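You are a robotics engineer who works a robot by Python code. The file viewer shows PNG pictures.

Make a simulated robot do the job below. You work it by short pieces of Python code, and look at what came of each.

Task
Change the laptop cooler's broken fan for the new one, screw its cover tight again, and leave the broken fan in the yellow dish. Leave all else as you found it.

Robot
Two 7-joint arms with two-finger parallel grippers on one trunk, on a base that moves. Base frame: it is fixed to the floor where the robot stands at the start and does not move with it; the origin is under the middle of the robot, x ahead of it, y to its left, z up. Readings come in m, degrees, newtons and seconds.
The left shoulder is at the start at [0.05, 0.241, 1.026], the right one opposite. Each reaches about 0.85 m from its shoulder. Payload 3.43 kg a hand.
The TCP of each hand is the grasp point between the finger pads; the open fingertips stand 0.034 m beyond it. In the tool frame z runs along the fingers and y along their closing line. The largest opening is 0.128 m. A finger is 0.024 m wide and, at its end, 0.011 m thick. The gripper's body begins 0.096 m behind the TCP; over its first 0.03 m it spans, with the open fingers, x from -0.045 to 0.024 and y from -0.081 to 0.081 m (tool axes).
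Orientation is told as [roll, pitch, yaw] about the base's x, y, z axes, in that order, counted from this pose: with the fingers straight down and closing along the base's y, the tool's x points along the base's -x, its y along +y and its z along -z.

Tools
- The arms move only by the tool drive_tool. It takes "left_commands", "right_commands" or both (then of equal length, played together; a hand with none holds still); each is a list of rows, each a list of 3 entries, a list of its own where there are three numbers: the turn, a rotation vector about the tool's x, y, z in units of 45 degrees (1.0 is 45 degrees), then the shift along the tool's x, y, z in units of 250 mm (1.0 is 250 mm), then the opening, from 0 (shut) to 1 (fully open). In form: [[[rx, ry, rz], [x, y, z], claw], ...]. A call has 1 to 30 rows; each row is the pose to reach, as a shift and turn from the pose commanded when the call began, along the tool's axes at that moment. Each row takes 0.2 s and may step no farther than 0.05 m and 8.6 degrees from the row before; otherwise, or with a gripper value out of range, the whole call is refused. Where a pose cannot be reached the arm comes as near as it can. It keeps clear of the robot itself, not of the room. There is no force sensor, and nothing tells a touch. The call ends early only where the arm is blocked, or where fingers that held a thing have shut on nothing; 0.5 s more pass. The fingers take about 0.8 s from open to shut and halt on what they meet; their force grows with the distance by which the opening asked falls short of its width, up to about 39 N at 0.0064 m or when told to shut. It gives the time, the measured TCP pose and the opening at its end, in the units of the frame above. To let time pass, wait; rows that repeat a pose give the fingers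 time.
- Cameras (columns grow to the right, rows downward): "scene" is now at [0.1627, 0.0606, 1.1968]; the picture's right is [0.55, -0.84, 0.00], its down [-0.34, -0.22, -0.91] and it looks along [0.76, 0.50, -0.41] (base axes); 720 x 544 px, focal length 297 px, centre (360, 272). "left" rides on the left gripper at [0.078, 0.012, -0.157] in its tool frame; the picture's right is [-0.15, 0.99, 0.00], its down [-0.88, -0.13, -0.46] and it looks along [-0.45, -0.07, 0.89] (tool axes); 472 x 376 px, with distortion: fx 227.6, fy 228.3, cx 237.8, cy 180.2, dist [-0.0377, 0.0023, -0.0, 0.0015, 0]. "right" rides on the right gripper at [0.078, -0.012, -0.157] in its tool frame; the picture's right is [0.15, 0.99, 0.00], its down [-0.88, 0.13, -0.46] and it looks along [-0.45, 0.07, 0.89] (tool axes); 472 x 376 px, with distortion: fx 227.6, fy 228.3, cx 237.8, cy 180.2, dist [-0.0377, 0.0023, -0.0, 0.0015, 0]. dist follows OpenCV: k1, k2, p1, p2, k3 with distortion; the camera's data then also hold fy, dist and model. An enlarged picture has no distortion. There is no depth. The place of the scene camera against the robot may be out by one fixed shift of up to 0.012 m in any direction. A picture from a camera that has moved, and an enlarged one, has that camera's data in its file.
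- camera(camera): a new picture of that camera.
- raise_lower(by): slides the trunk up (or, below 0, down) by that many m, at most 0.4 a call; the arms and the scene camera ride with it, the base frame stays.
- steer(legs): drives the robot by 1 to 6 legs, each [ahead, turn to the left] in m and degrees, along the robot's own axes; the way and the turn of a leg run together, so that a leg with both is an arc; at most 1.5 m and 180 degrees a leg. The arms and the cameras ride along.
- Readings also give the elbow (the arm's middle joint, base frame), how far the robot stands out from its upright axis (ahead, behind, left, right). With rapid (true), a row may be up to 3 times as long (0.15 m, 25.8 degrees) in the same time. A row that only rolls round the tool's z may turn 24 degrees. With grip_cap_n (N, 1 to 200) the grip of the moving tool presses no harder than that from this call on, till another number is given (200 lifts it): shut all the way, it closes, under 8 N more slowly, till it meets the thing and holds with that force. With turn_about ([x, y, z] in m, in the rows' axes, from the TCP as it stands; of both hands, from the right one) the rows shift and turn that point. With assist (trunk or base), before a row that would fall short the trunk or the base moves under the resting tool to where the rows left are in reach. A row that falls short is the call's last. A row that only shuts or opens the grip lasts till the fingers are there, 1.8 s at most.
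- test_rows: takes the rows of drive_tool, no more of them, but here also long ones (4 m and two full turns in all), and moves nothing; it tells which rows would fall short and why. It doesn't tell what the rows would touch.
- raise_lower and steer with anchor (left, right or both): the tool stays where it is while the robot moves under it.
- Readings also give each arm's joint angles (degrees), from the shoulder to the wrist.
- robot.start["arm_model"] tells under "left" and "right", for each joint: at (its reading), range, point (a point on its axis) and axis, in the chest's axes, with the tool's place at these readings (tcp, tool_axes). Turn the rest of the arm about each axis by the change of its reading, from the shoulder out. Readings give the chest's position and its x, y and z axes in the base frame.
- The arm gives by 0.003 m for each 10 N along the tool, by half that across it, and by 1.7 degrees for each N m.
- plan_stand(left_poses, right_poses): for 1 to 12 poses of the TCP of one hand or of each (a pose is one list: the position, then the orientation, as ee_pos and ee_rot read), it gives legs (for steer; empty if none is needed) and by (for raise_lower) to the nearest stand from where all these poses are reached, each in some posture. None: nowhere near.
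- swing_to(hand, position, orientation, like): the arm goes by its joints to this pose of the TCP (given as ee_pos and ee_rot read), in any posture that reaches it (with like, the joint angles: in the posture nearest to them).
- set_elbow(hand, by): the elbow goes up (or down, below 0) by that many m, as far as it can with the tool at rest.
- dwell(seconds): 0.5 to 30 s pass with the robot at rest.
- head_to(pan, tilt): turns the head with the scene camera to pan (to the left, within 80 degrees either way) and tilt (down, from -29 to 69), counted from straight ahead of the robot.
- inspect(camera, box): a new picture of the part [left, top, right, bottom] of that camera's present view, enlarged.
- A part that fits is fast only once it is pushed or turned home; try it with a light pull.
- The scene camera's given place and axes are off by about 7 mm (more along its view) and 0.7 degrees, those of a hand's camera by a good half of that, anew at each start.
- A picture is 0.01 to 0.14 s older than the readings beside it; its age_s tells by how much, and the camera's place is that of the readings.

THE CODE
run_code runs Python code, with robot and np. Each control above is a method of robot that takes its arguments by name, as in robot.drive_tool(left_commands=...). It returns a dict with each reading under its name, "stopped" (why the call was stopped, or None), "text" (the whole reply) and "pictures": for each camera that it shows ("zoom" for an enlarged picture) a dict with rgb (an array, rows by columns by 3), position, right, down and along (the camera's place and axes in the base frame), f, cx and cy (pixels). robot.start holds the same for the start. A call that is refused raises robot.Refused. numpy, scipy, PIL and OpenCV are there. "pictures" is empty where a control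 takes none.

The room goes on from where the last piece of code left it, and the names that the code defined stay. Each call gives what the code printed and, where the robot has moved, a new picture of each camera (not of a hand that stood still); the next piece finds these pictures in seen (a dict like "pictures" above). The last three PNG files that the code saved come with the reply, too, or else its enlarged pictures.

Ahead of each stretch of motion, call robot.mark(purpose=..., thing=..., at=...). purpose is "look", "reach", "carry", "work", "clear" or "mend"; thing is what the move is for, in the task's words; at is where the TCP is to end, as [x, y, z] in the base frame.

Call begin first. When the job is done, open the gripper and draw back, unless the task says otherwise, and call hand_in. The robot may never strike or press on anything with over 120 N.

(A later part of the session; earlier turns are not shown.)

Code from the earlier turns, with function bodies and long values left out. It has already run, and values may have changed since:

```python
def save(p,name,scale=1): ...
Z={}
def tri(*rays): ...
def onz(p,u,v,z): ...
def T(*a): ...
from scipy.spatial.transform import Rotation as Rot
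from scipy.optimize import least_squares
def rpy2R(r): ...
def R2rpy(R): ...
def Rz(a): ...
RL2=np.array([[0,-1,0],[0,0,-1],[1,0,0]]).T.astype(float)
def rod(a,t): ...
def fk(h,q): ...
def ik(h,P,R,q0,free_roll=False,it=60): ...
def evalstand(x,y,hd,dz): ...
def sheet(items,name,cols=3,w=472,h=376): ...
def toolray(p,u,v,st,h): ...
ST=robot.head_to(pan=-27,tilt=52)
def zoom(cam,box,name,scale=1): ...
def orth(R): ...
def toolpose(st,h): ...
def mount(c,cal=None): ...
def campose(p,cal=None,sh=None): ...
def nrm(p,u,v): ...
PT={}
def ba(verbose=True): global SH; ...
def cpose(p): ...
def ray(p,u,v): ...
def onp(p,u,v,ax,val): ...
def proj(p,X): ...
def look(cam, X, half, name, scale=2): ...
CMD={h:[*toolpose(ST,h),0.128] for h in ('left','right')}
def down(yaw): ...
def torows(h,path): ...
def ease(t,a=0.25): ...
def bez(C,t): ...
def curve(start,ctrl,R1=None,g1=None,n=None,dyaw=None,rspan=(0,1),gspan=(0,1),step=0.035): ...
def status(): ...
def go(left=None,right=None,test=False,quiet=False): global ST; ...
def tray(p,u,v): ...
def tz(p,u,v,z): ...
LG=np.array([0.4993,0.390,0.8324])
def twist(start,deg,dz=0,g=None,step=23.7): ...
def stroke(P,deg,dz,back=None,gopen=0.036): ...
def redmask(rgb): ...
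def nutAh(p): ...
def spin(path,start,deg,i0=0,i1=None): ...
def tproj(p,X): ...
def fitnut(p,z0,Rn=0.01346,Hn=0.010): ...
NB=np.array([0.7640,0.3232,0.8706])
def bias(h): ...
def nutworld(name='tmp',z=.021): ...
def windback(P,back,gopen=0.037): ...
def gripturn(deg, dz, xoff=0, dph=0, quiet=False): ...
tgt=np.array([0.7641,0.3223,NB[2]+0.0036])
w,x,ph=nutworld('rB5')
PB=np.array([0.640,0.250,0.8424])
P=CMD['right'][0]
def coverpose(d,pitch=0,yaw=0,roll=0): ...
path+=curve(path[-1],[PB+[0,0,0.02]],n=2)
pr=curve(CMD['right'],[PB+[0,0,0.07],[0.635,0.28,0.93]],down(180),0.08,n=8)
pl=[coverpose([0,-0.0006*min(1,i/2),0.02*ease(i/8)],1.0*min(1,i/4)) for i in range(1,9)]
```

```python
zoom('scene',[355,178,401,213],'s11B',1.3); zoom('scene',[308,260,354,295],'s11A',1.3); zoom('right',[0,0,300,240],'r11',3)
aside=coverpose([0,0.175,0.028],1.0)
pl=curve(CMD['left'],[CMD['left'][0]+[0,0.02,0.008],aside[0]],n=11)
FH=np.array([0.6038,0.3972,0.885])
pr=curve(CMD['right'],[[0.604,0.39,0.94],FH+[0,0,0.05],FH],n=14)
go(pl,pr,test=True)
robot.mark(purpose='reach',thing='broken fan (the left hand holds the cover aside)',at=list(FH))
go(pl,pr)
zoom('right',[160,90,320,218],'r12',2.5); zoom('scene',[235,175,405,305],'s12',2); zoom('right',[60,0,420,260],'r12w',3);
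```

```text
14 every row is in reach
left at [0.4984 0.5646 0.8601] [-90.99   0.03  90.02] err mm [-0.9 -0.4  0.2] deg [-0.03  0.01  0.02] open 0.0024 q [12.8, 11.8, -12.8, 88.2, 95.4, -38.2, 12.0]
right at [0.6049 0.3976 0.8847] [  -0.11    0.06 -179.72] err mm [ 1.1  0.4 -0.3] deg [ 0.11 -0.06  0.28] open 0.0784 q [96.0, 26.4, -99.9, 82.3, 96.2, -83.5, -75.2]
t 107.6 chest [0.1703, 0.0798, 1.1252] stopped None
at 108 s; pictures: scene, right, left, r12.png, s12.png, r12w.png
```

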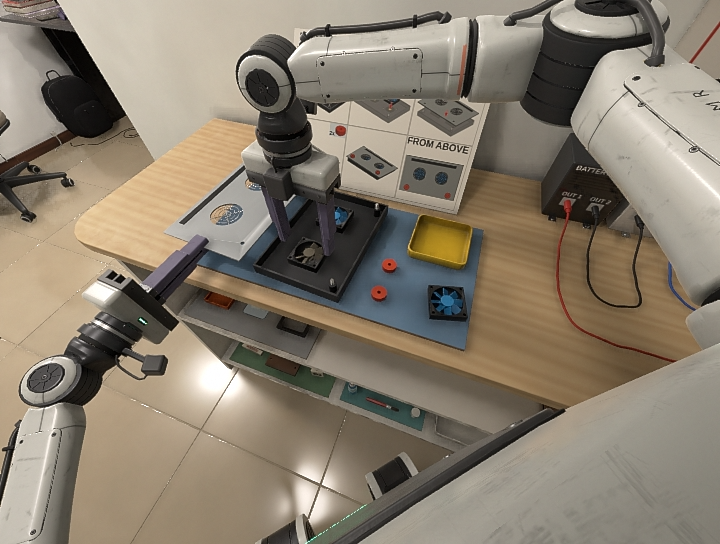

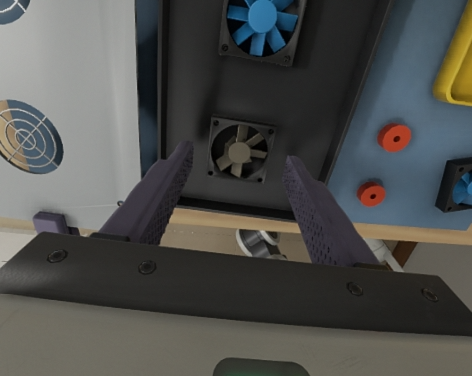

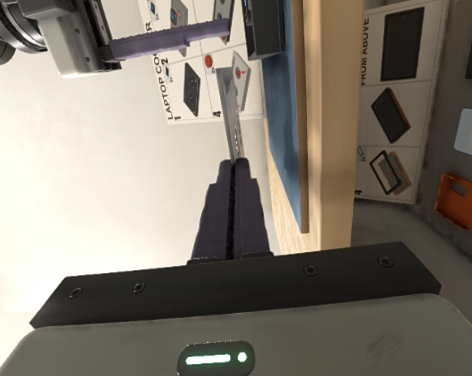

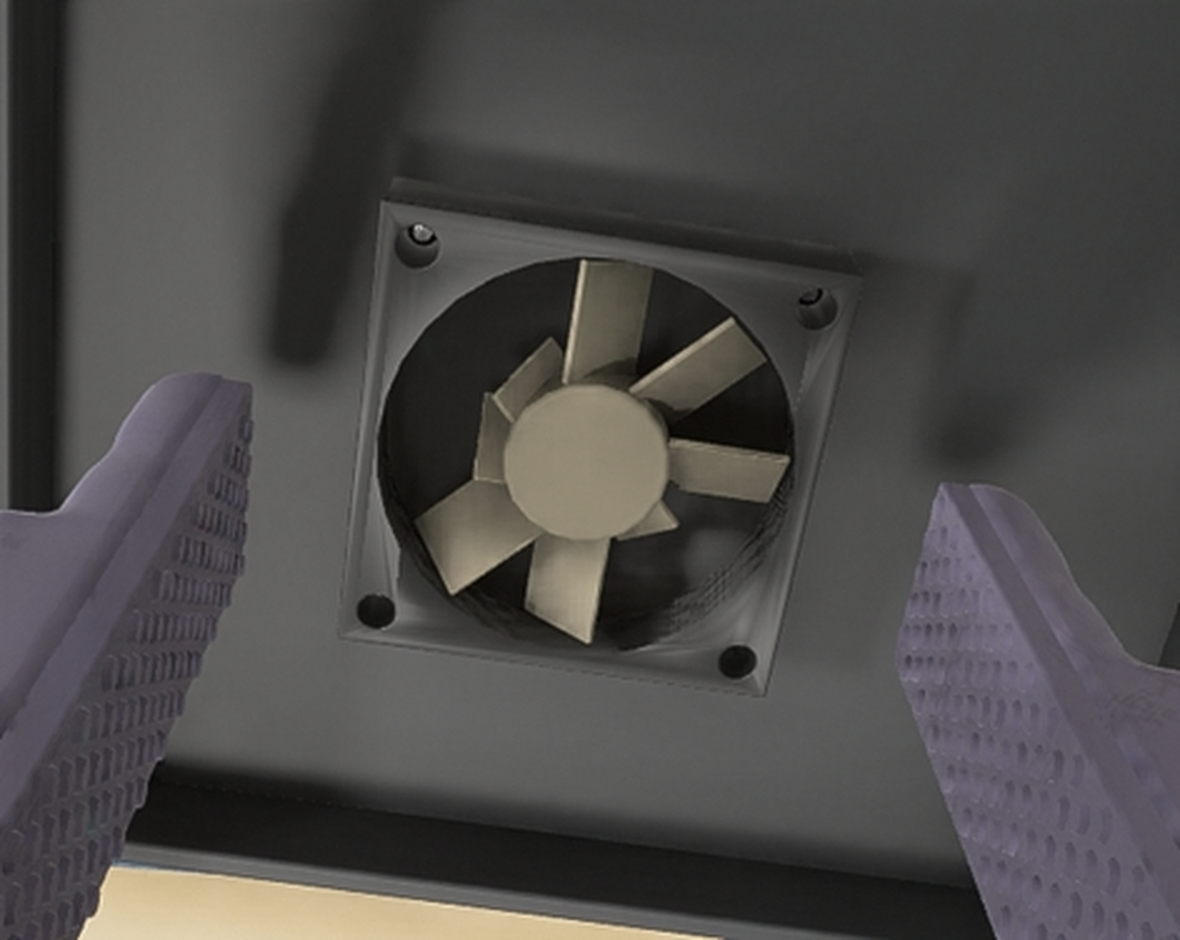

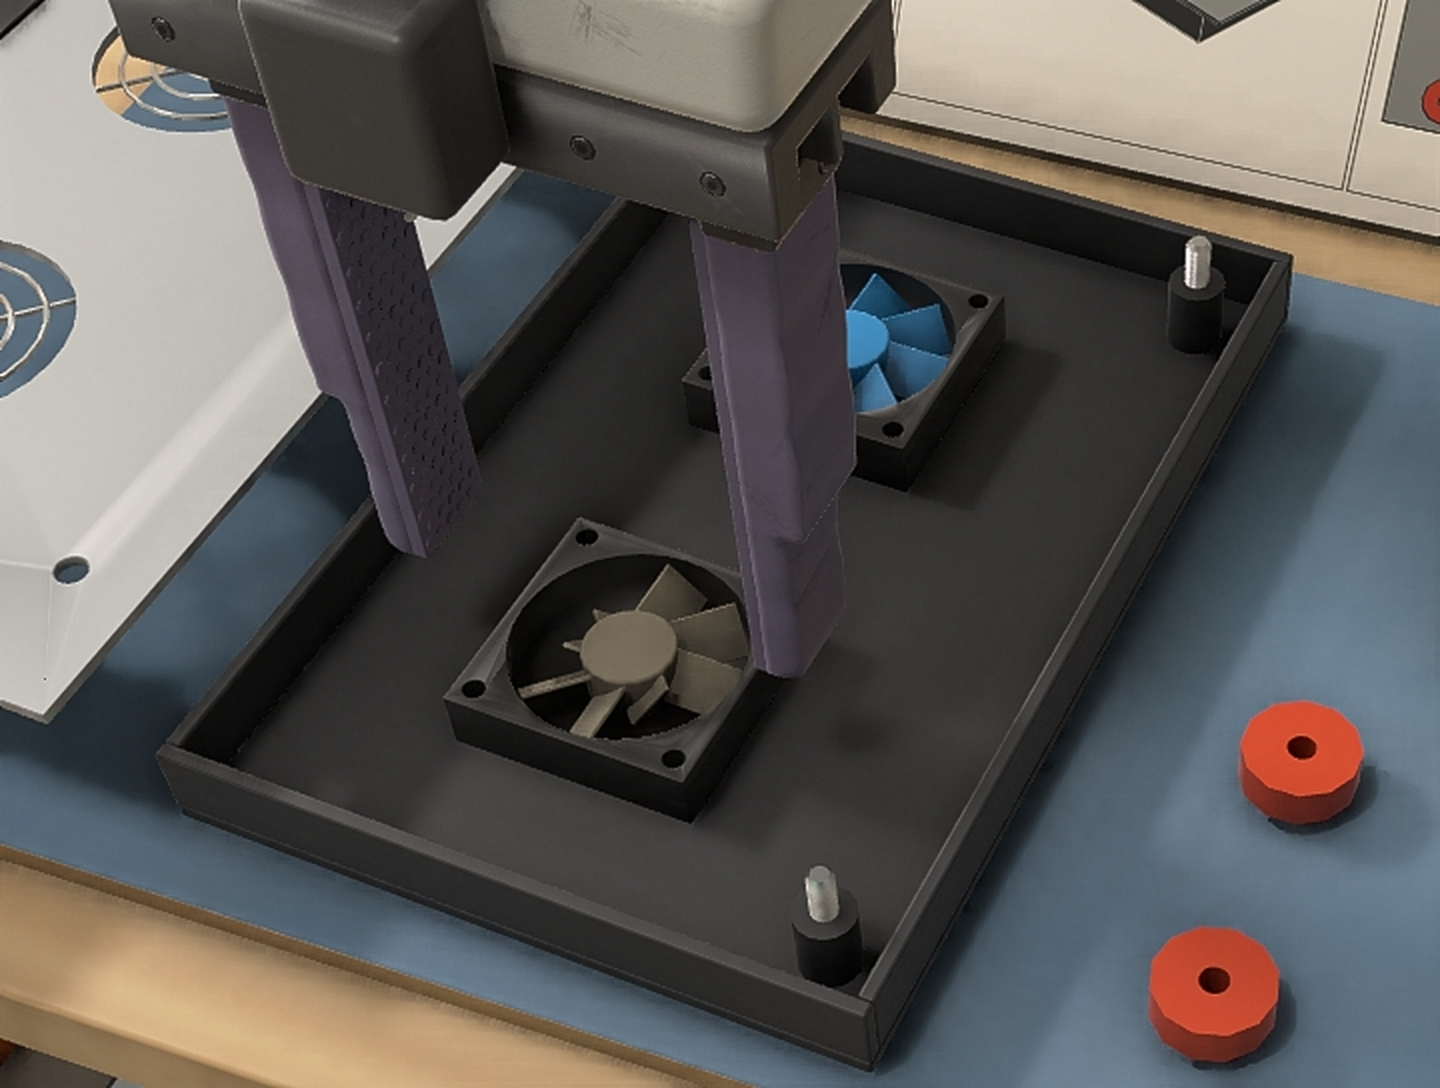

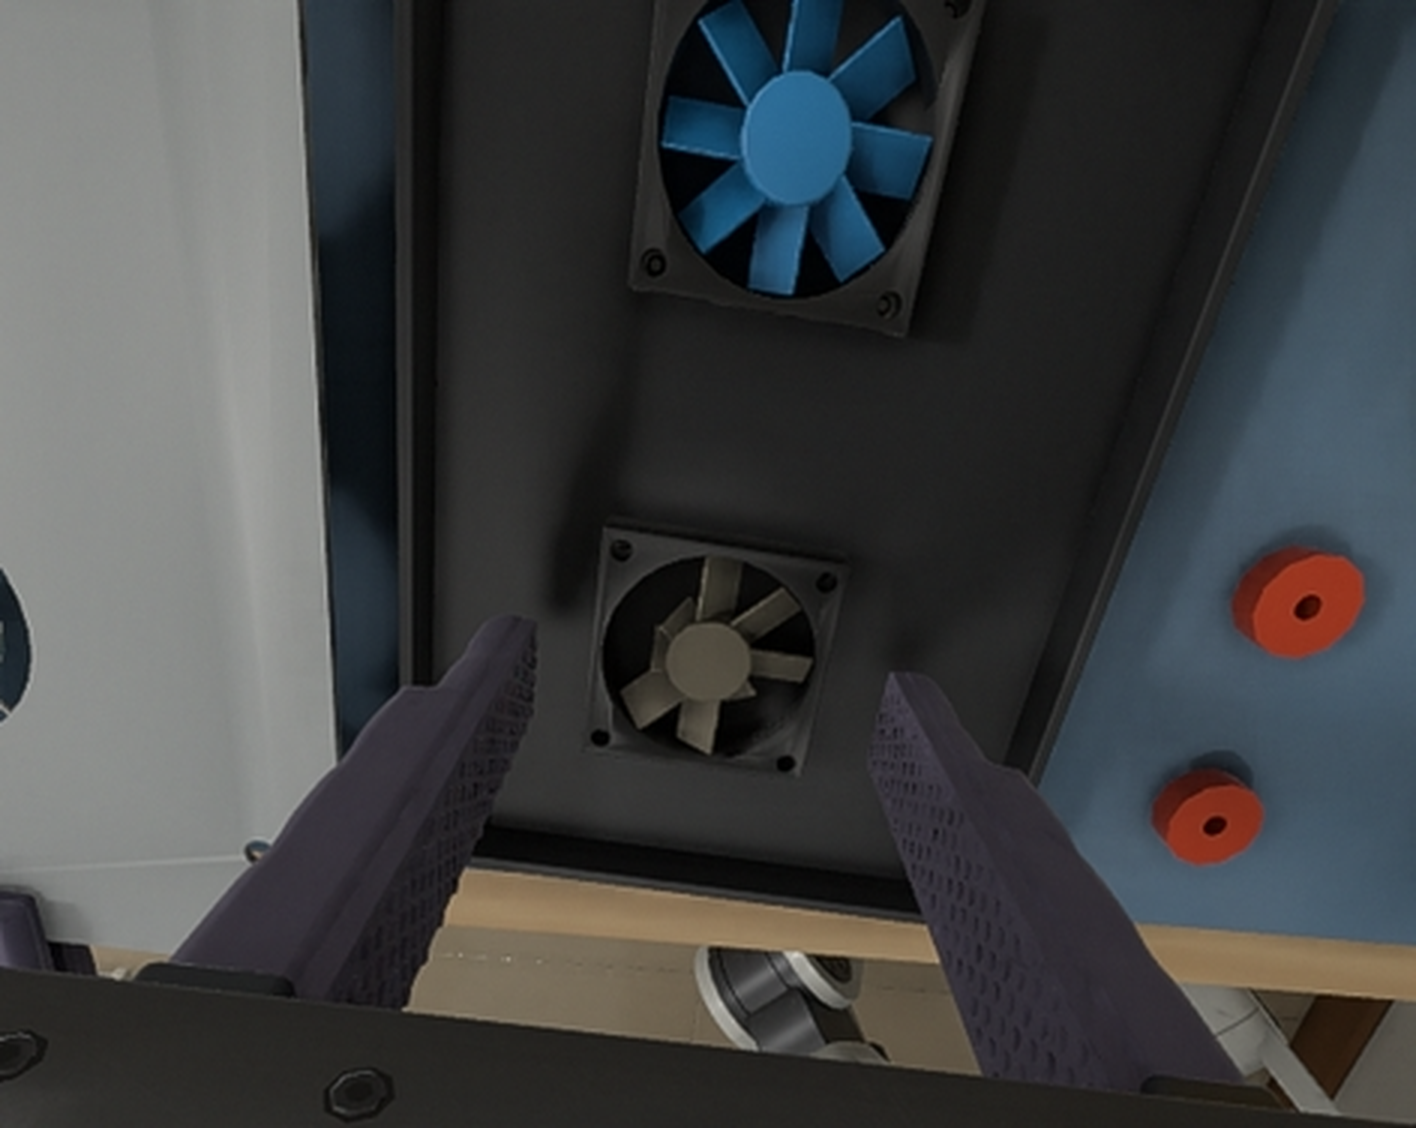

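```python
def fitsq(p,pts,z0,half=0.025,signs=((1,-1),(1,1),(-1,1),(-1,-1))):
    # pts: picture's top-left, top-right, bottom-right, bottom-left ; result in tool frame
    s=p.get('scale',1); U=(np.array(pts,float)+.5)/s-.5
    def res(x):
        V=np.array([[a*half,b*half,0] for a,b in signs])@Rz(x[3]*1000).T+x[:3]; return (tproj(p,V)-U).ravel()
    r=least_squares(res,[0,0,z0,0],x_scale=1e-3); P,R=toolpose(p['st'],p['cam'])
    print('tool',r.x[:3],'rot',round(r.x[3]*1000,2),'res',np.abs(r.fun).max().round(2),'world',P+R@r.x[:3],'yaw',round(R2rpy(R)[2]-r.x[3]*1000,2)); return r.x
fitsq(Z['r12'],[(417,245),(816,308),(737,662),(376,611)],.057)
fitsq(Z['r12'],[(383,201),(862,277),(765,697),(339,637)],.057,.03)
s12=Z['s12']
print(T((Z['r12'],417,245),(s12,586,537)),T((Z['r12'],737,662),(s12,673,759)),T((Z['r12'],376,611),(s12,473,689)))
c=onz(s12,690,784,.828); print(c,onp(s12,692,822,0,c[0]))
print('nuts',T((Z['r12w'],1307,606),(s12,1302,747)),T((Z['r12w'],1214,825),(s12,1214,980)))
print('new fan',[onz(Z['r8fan'],u,v,.8222) for u,v in [(304,406),(866,157),(905,660),(407,853)]])
save(Z['r10dish'],'a.png',2)
```

```text
tool [-0.0004  0.0003  0.0557] rot 0.31 res 0.35 world [0.6046 0.3974 0.829 ] yaw -180.03
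tool [-0.0012  0.0005  0.0577] rot 0.26 res 0.51 world [0.6038 0.3972 0.8271] yaw -179.98
(array([0.6291, 0.4225, 0.8269]), array([0.0001, 0.0001])) (array([0.5786, 0.3721, 0.8274]), array([0.0001, 0.0001])) (array([0.5787, 0.4224, 0.8273]), array([0., 0.]))
[0.5736 0.3653 0.828 ] [0.5736 0.3667 0.8137]
nuts (array([0.6404, 0.2493, 0.8209]), array([0.0002, 0.0002])) (array([0.5754, 0.2451, 0.8211]), array([0.0002, 0.0002]))
new fan [array([0.6218, 0.1647, 0.8222]), array([0.6377, 0.1171, 0.8222]), array([0.5901, 0.1012, 0.8222]), array([0.5742, 0.1487, 0.8222])]
at 108 s; pictures: a.png
```

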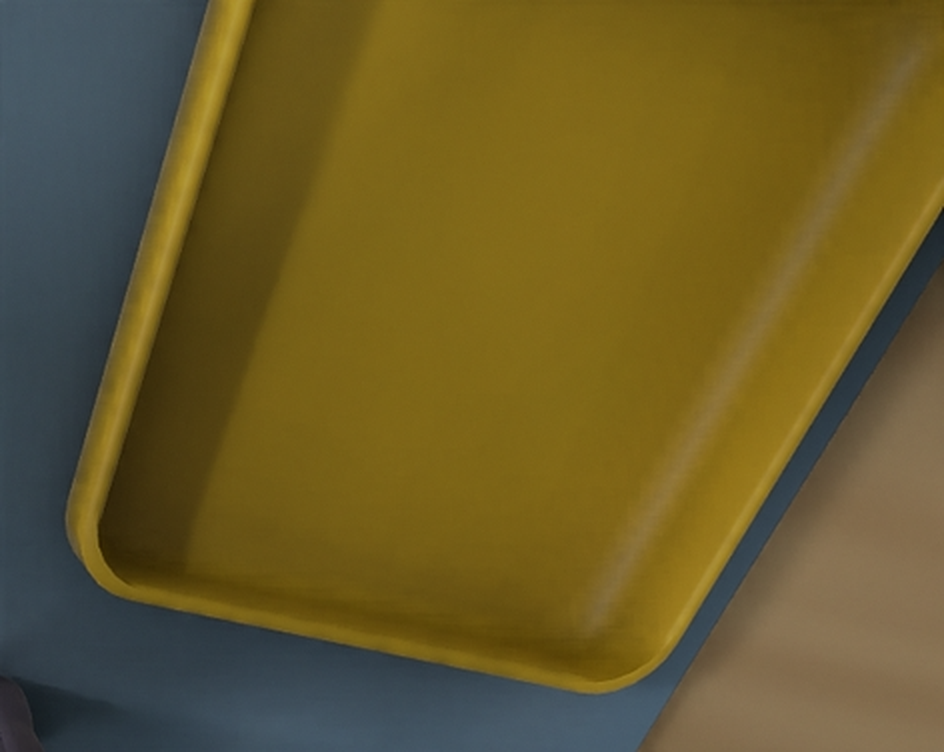

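```python
FG=np.array([0.6033,0.3970,0.8498]); RF=down(179.75)
path=curve(CMD['right'],[FG+[0,0,.015],FG],RF,n=4); path+=[[FG,RF,0.08],[FG,RF,0.0]]
robot.mark(purpose='reach',thing='broken fan',at=list(FG))
go(right=path)
zoom('right',[160,100,320,228],'r13',2.5); zoom('scene',[265,222,355,290],'s13',1.6); zoom('right',[60,0,420,260],'r13w',3); zoom('left',[215,0,294,63],'l13',2)
robot.mark(purpose='work',thing='broken fan (pull off its pins)',at=list(FG+[0,0,.012]))
go(right=curve(CMD['right'],[FG+[0,0,.012]],n=5))
zoom('right',[160,100,320,228],'r14',2.5); zoom('scene',[265,222,355,290],'s14',1.6); zoom('left',[215,0,294,63],'l14',2)
sheet([Z[k] for k in ('r13','s13','l13','r14','s14','l14')],'a.png')
```

```text
left at [0.4984 0.5645 0.8603] [-90.99  -0.01  90.02] err mm [-0.9 -0.5  0.3] deg [0.01 0.01 0.02] open 0.0024 q [12.8, 11.8, -12.8, 88.2, 95.4, -38.2, 12.0]
right at [0.6038 0.3974 0.8487] [ -0.06   0.08 179.8 ] err mm [ 0.5  0.4 -1.1] deg [ 0.06 -0.08  0.05] open 0.0587 q [92.3, 26.0, -100.9, 81.9, 93.4, -80.5, -74.4]
t 110.0 chest [0.1702, 0.0797, 1.1252] stopped None
left at [0.4984 0.5646 0.8602] [-90.99  -0.01  90.02] err mm [-0.9 -0.4  0.3] deg [0.01 0.01 0.02] open 0.0024 q [12.8, 11.8, -12.8, 88.2, 95.4, -38.2, 12.0]
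right at [0.6033 0.3967 0.8605] [ -0.08   0.1  179.75] err mm [ 0.  -0.3 -1.3] deg [ 0.08 -0.1   0.  ] open 0.0587 q [93.3, 26.3, -100.2, 82.4, 94.0, -81.7, -74.2]
t 111.3 chest [0.1703, 0.0798, 1.1252] stopped None
at 111 s; pictures: scene, right, s14.png, l14.png, a.png
```

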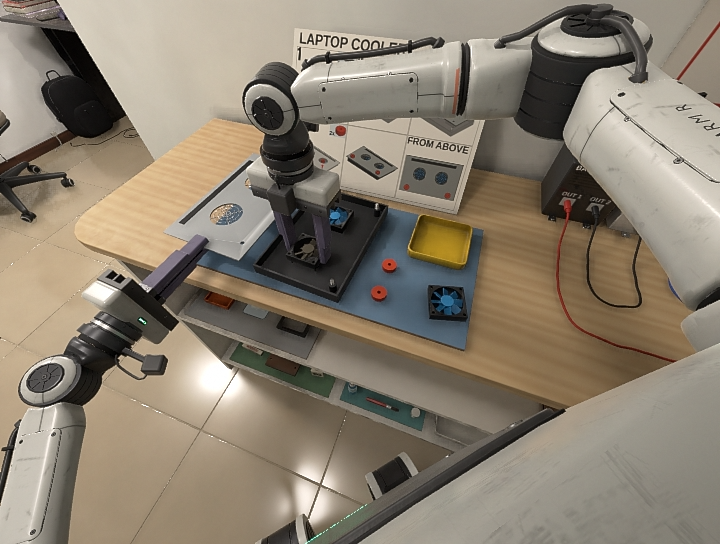

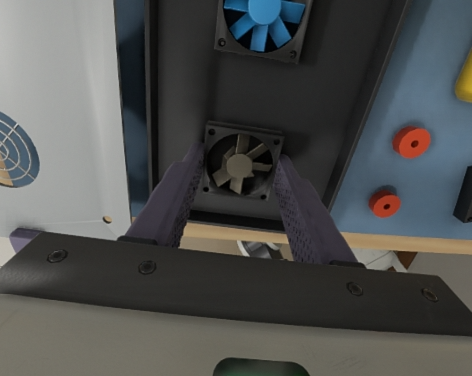

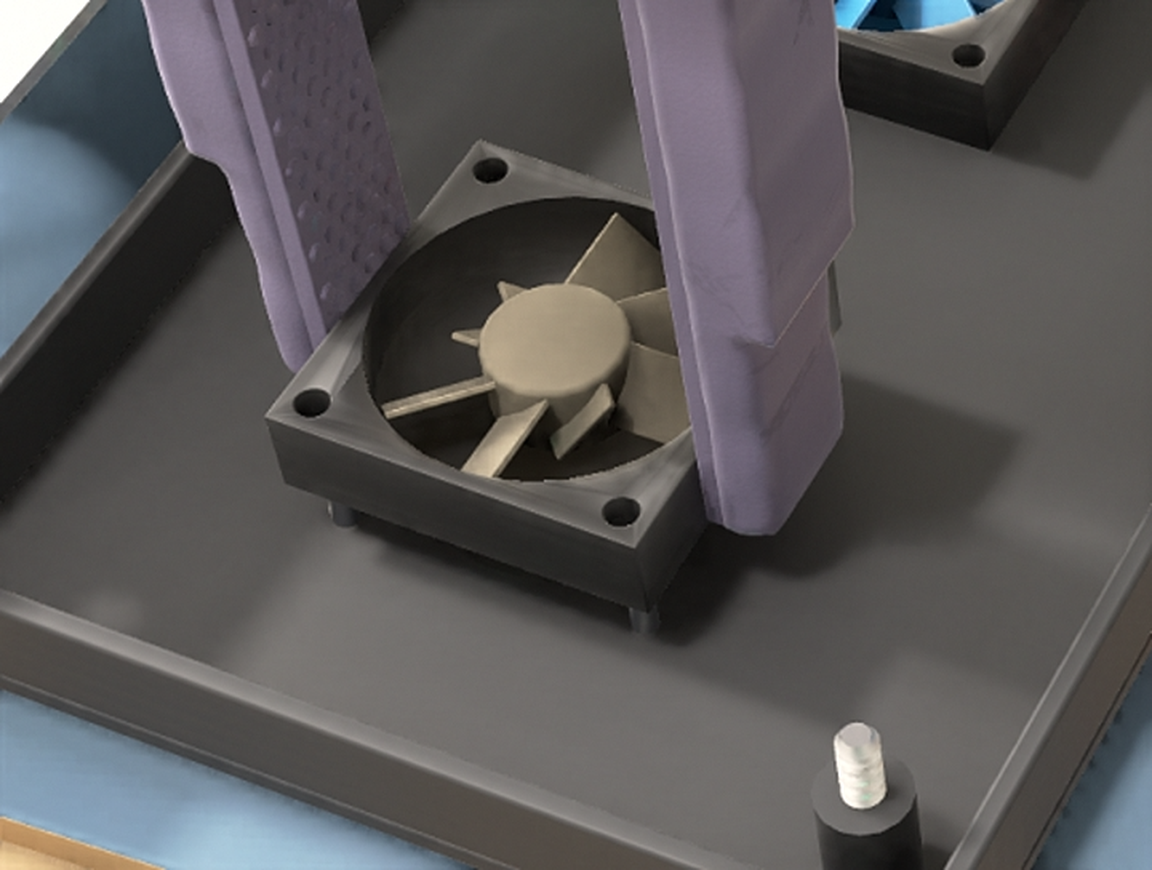

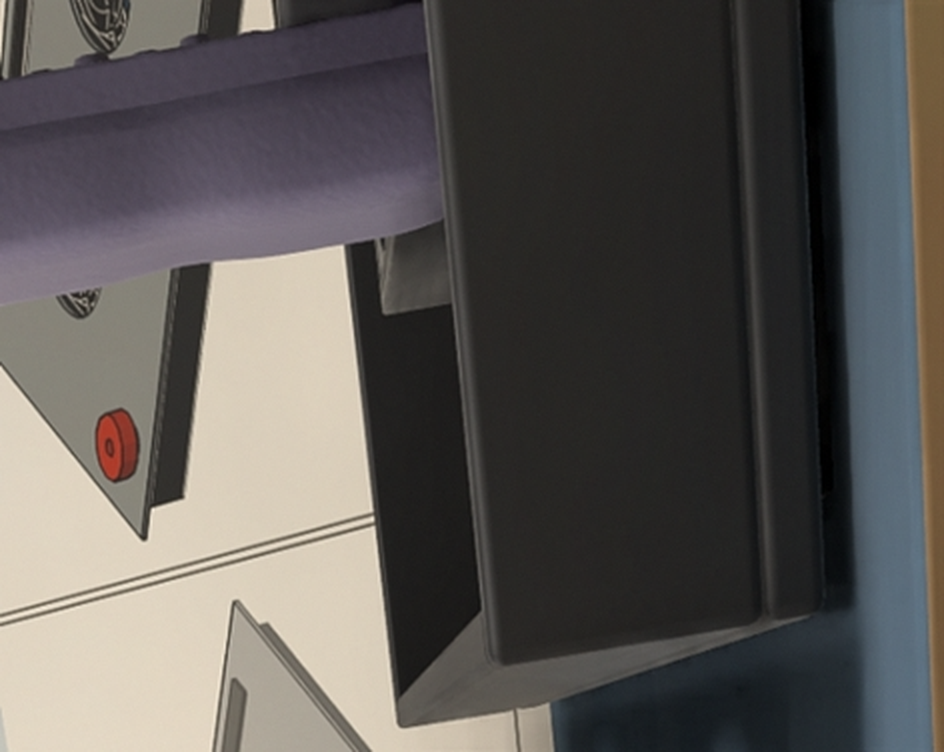

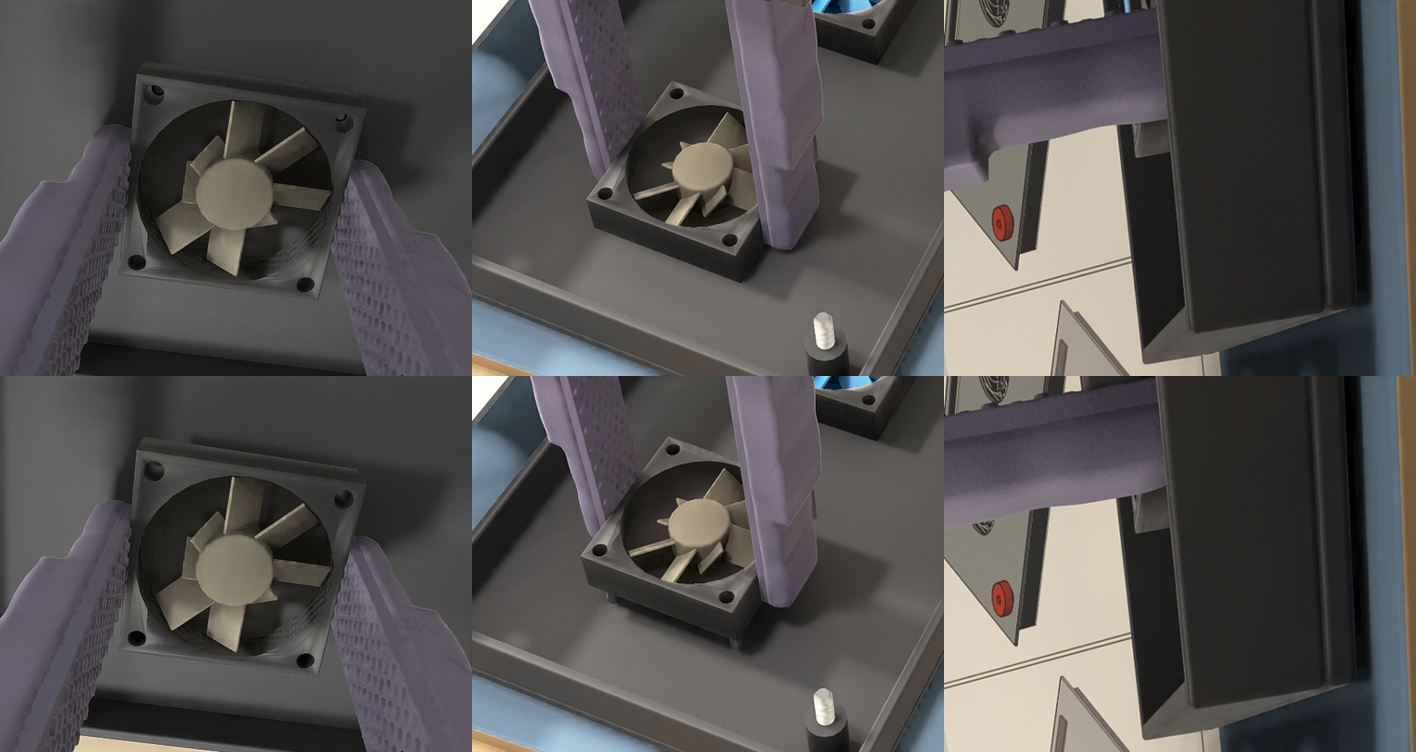

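```python
zoom('right',[60,0,420,260],'r14w',3); zoom('right',[190,0,330,111],'r14f',2.5)
p=zoom('scene',[390,200,490,276],'sdish',1.6); save(Z['r14'],'a.png',2.5)
```

```text
at 111 s; pictures: r14f.png, sdish.png, a.png
```

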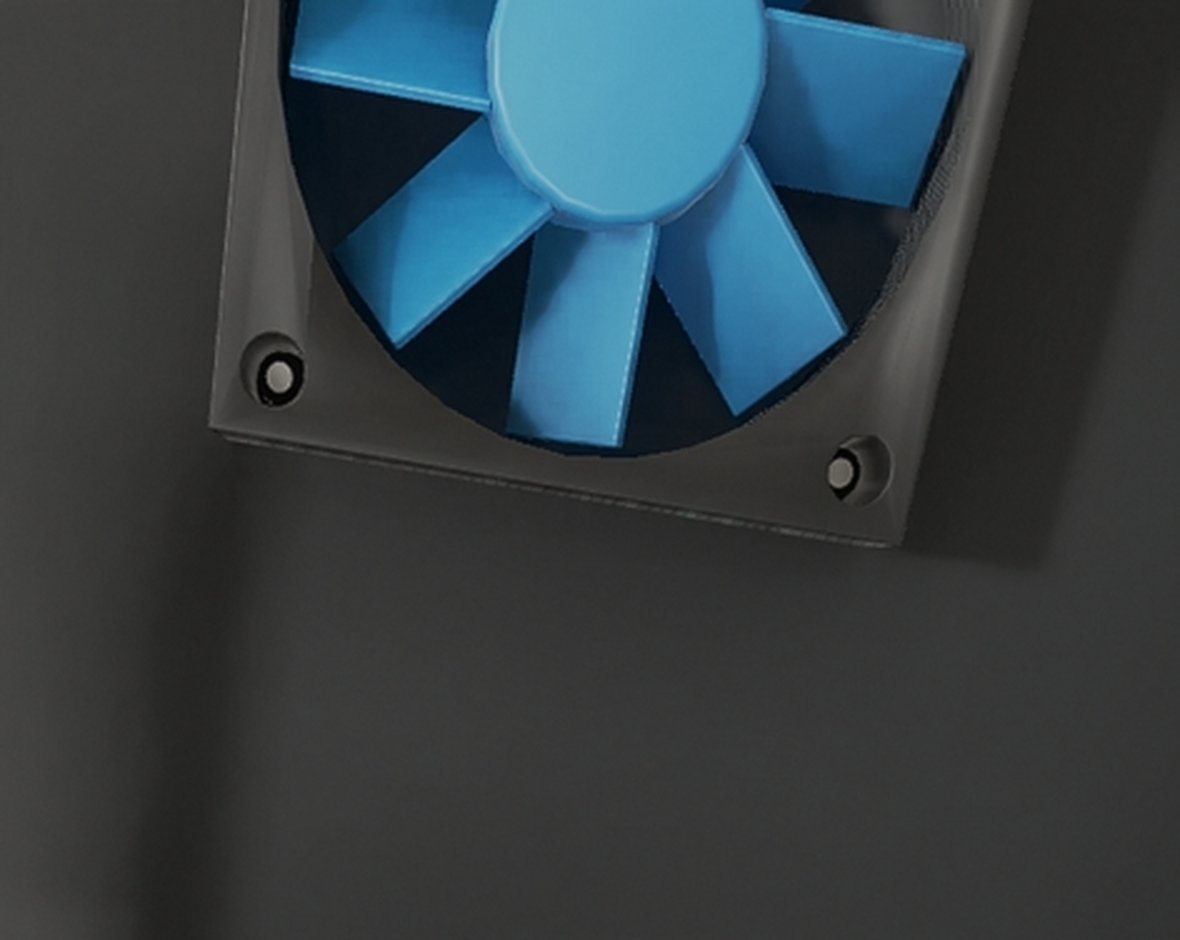

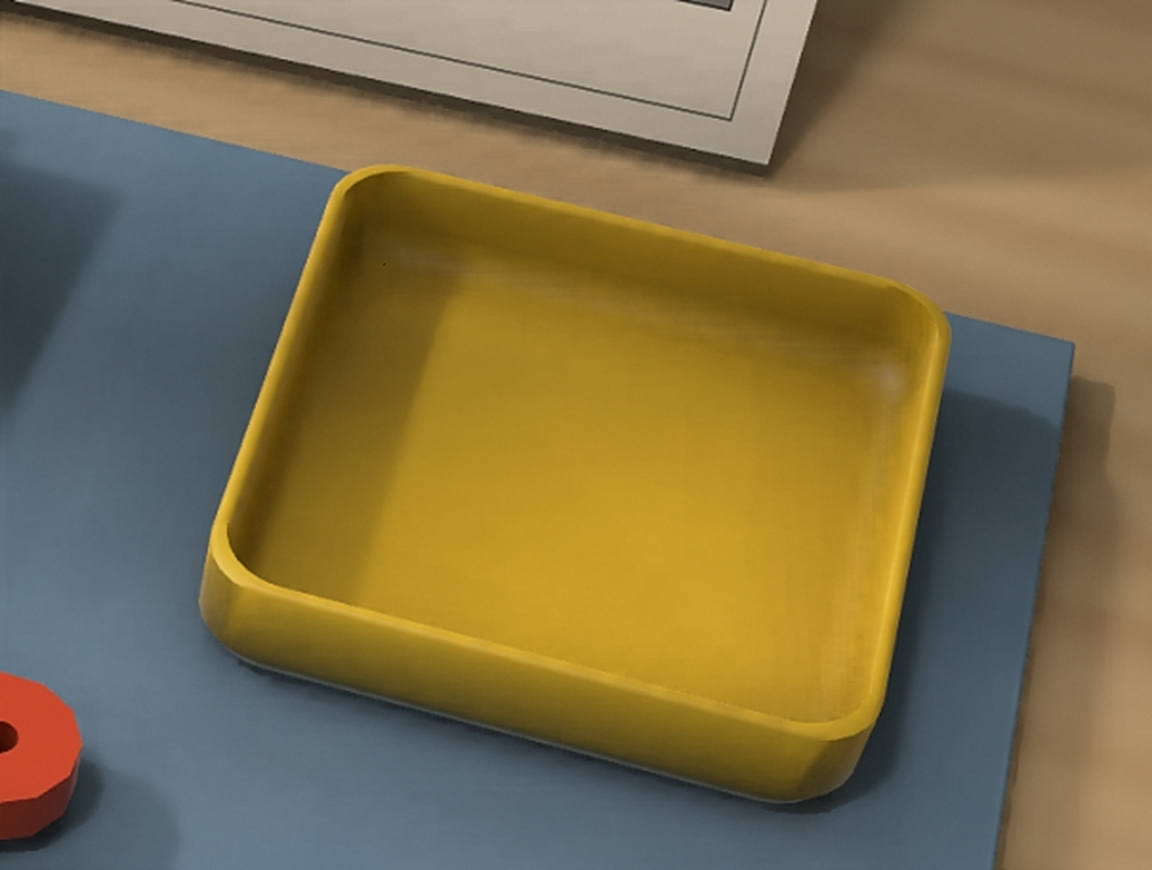

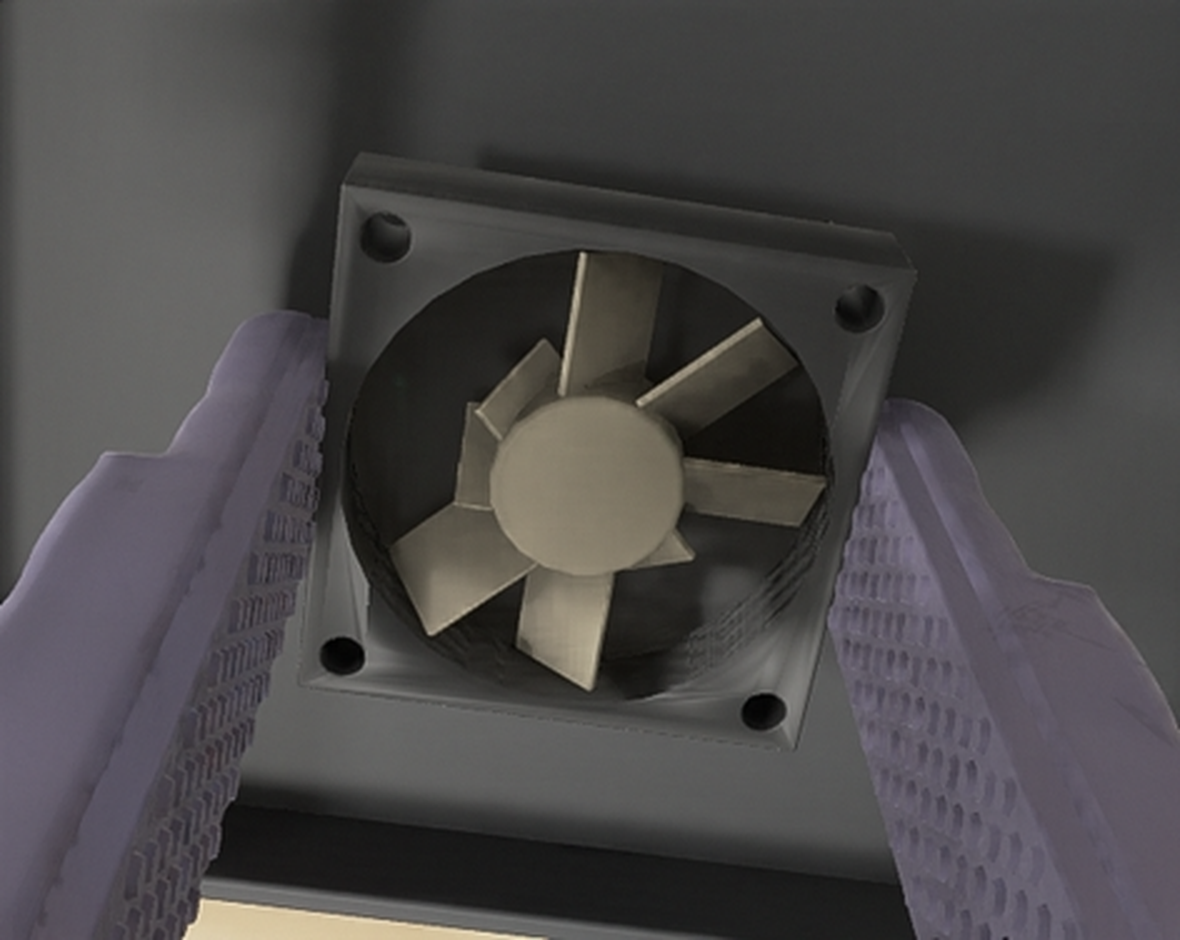

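```python
OLDH=[(385.5,237),(858,308),(764,711),(342,655)]
oldx=fitsq(Z['r14'],OLDH,.021)
sd=Z['sdish']
print(T((sd,237,561),(Z['r10dish'],107,566)),T((sd,857,714),(Z['r10dish'],632,674)))
for z in (.828,):
    pts=[onz(sd,u,v,z) for u,v in [(237,561),(857,714),(921,297),(358,178)]]; print(np.array(pts),np.mean(pts,0))
    print([onz(sd,u,v,z) for u,v in [(275,586),(795,720),(230,522),(342,197),(872,695),(933,340)]])
```

```text
tool [ 0.0011 -0.0001  0.0208] rot 0.08 res 0.5 world [0.6045 0.3968 0.8397] yaw 179.67
(array([0.6845, 0.224 , 0.8285]), array([0.0001, 0.0001])) (array([0.691 , 0.1245, 0.8286]), array([0.0009, 0.0009]))
[[0.6849 0.2242 0.828 ]
 [0.6924 0.1238 0.828 ]
 [0.7915 0.1321 0.828 ]
 [0.7824 0.2317 0.828 ]] [0.7378 0.1779 0.828 ]
[array([0.6821, 0.2168, 0.828 ]), array([0.6873, 0.1326, 0.828 ]), array([0.6927, 0.2279, 0.828 ]), array([0.7764, 0.233 , 0.828 ]), array([0.6973, 0.1223, 0.828 ]), array([0.7816, 0.1282, 0.828 ])]
at 111 s; pictures: none, as the robot has not moved
```

```python
DP=np.array([0.7378,0.1779,0.8463]); P=CMD['right'][0]
path=curve(CMD['right'],[P+[0,0,0.06],P+[0,0,0.07],DP+[0,0,0.09],DP+[0,0,0.07],DP+[0,0,0.005]],down(183.5),n=15,rspan=(.15,.8))
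path+=curve(path[-1],[DP],n=2)
print(np.array([q[0] for q in path]))
robot.mark(purpose='carry',thing='broken fan',at=list(DP))
go(right=path)
zoom('scene',[390,200,490,276],'a',1.3); zoom('right',[120,70,360,260],'b',2); zoom('scene',[265,222,355,290],'s15',1.6);
```

```text
[[0.6033 0.397  0.8658]
 [0.6035 0.3966 0.8777]
 [0.6067 0.3915 0.8964]
 [0.6183 0.3726 0.9121]
 [0.6333 0.3481 0.9197]
 [0.6488 0.3228 0.9232]
 [0.6644 0.2975 0.9245]
 [0.68   0.272  0.924 ]
 [0.6955 0.2467 0.9215]
 [0.7109 0.2217 0.9163]
 [0.7255 0.198  0.9059]
 [0.7354 0.1819 0.8865]
 [0.7376 0.1782 0.8672]
 [0.7378 0.1779 0.8553]
 [0.7378 0.1779 0.8513]
 [0.7378 0.1779 0.8488]
 [0.7378 0.1779 0.8463]]
left at [0.4987 0.5645 0.8611] [-91.02  -0.02  90.08] err mm [-0.6 -0.5  1.2] deg [ 0.02 -0.02  0.08] open 0.0024 q [12.9, 11.9, -12.8, 88.4, 95.2, -38.1, 12.4]
right at [0.7376 0.1778 0.8471] [   0.13    0.19 -176.61] err mm [-0.2 -0.1  0.8] deg [-0.12 -0.2  -0.11] open 0.0587 q [96.1, 67.7, -105.1, 102.6, 90.0, -80.4, -98.8]
t 114.9 chest [0.171, 0.0793, 1.1242] stopped None
at 115 s; pictures: scene, right, a.png, b.png, s15.png
```

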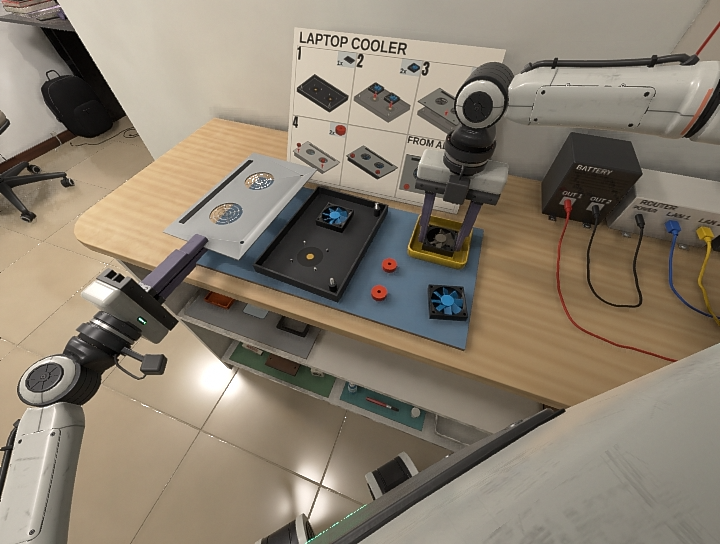

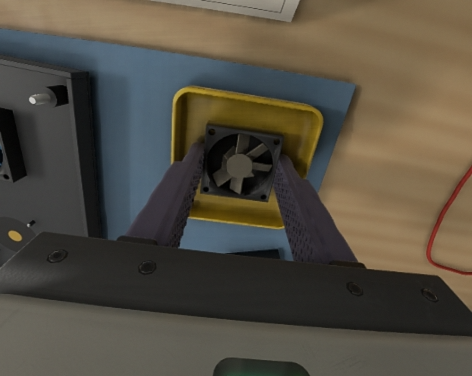

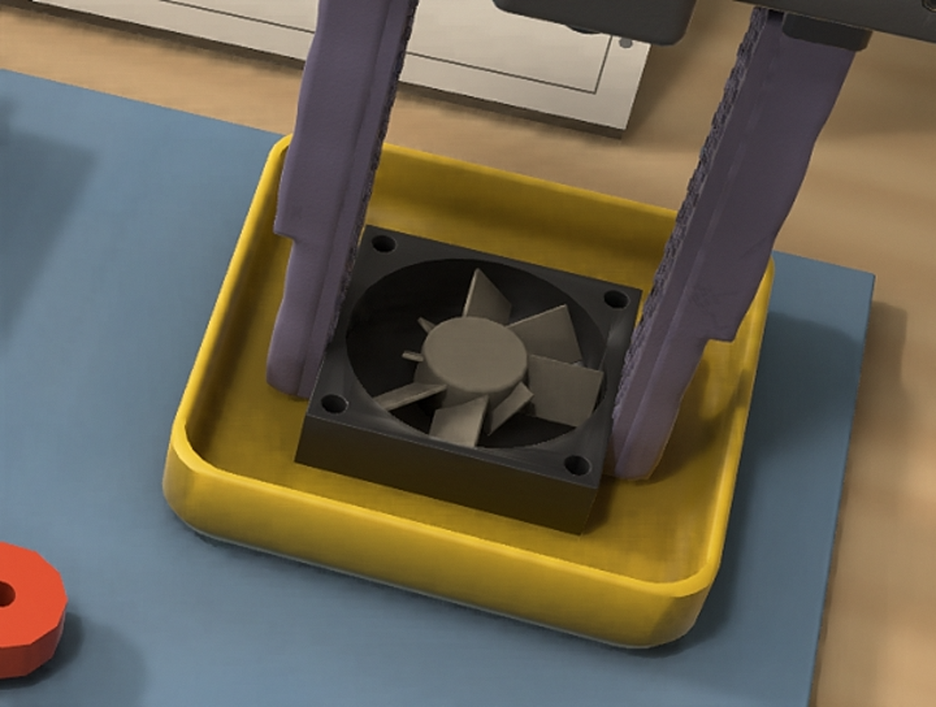

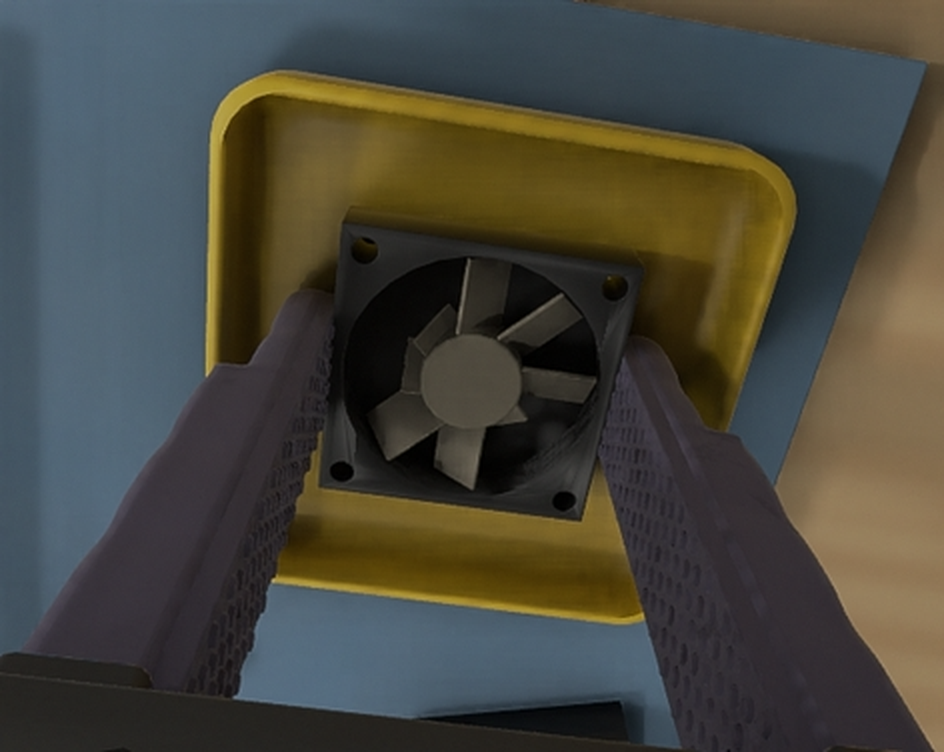

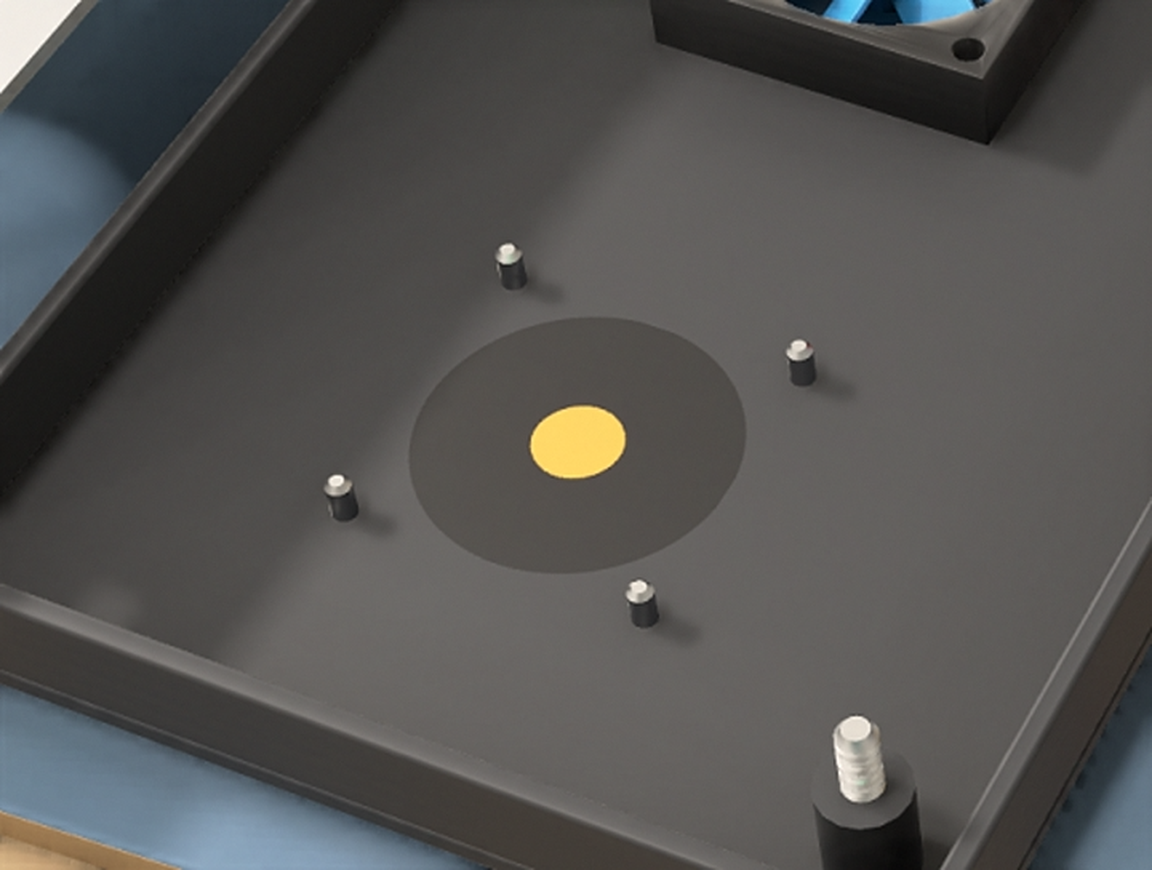

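```python
robot.mark(purpose='clear',thing='broken fan',at=list(DP+[0,0,.022]))
path=[[DP,CMD['right'][1],0.070]]; path+=curve(path[-1],[DP+[0,0,0.022]],n=2)
NF=np.array([0.6058,0.1331,0.8428])
go(right=path,quiet=True)
path=curve(CMD['right'],[DP+[0,0,0.06],NF+[0,0,0.075],NF+[0,0,0.022]],down(198.4),0.08,n=9)
go(right=path+curve(path[-1],[NF],n=2),test=True)
robot.mark(purpose='reach',thing='new fan',at=list(NF))
go(right=path)
zoom('right',[160,90,320,218],'r16',2.5);
```

```text
11 every row is in reach
left at [0.4982 0.5635 0.8606] [-90.99   0.03  90.02] err mm [-1.1 -1.5  0.7] deg [-0.03  0.01  0.02] open 0.0024 q [12.8, 11.8, -12.8, 88.2, 95.4, -38.2, 12.0]
right at [0.6063 0.1326 0.8649] [   0.08   -0.21 -161.62] err mm [ 0.5 -0.5  0.1] deg [-0.15  0.17 -0.02] open 0.0797 q [98.0, 76.4, -104.2, 133.0, 87.2, -84.1, -91.9]
t 118.4 chest [0.1702, 0.0787, 1.1256] stopped None
at 118 s; pictures: scene, right, r16.png
```

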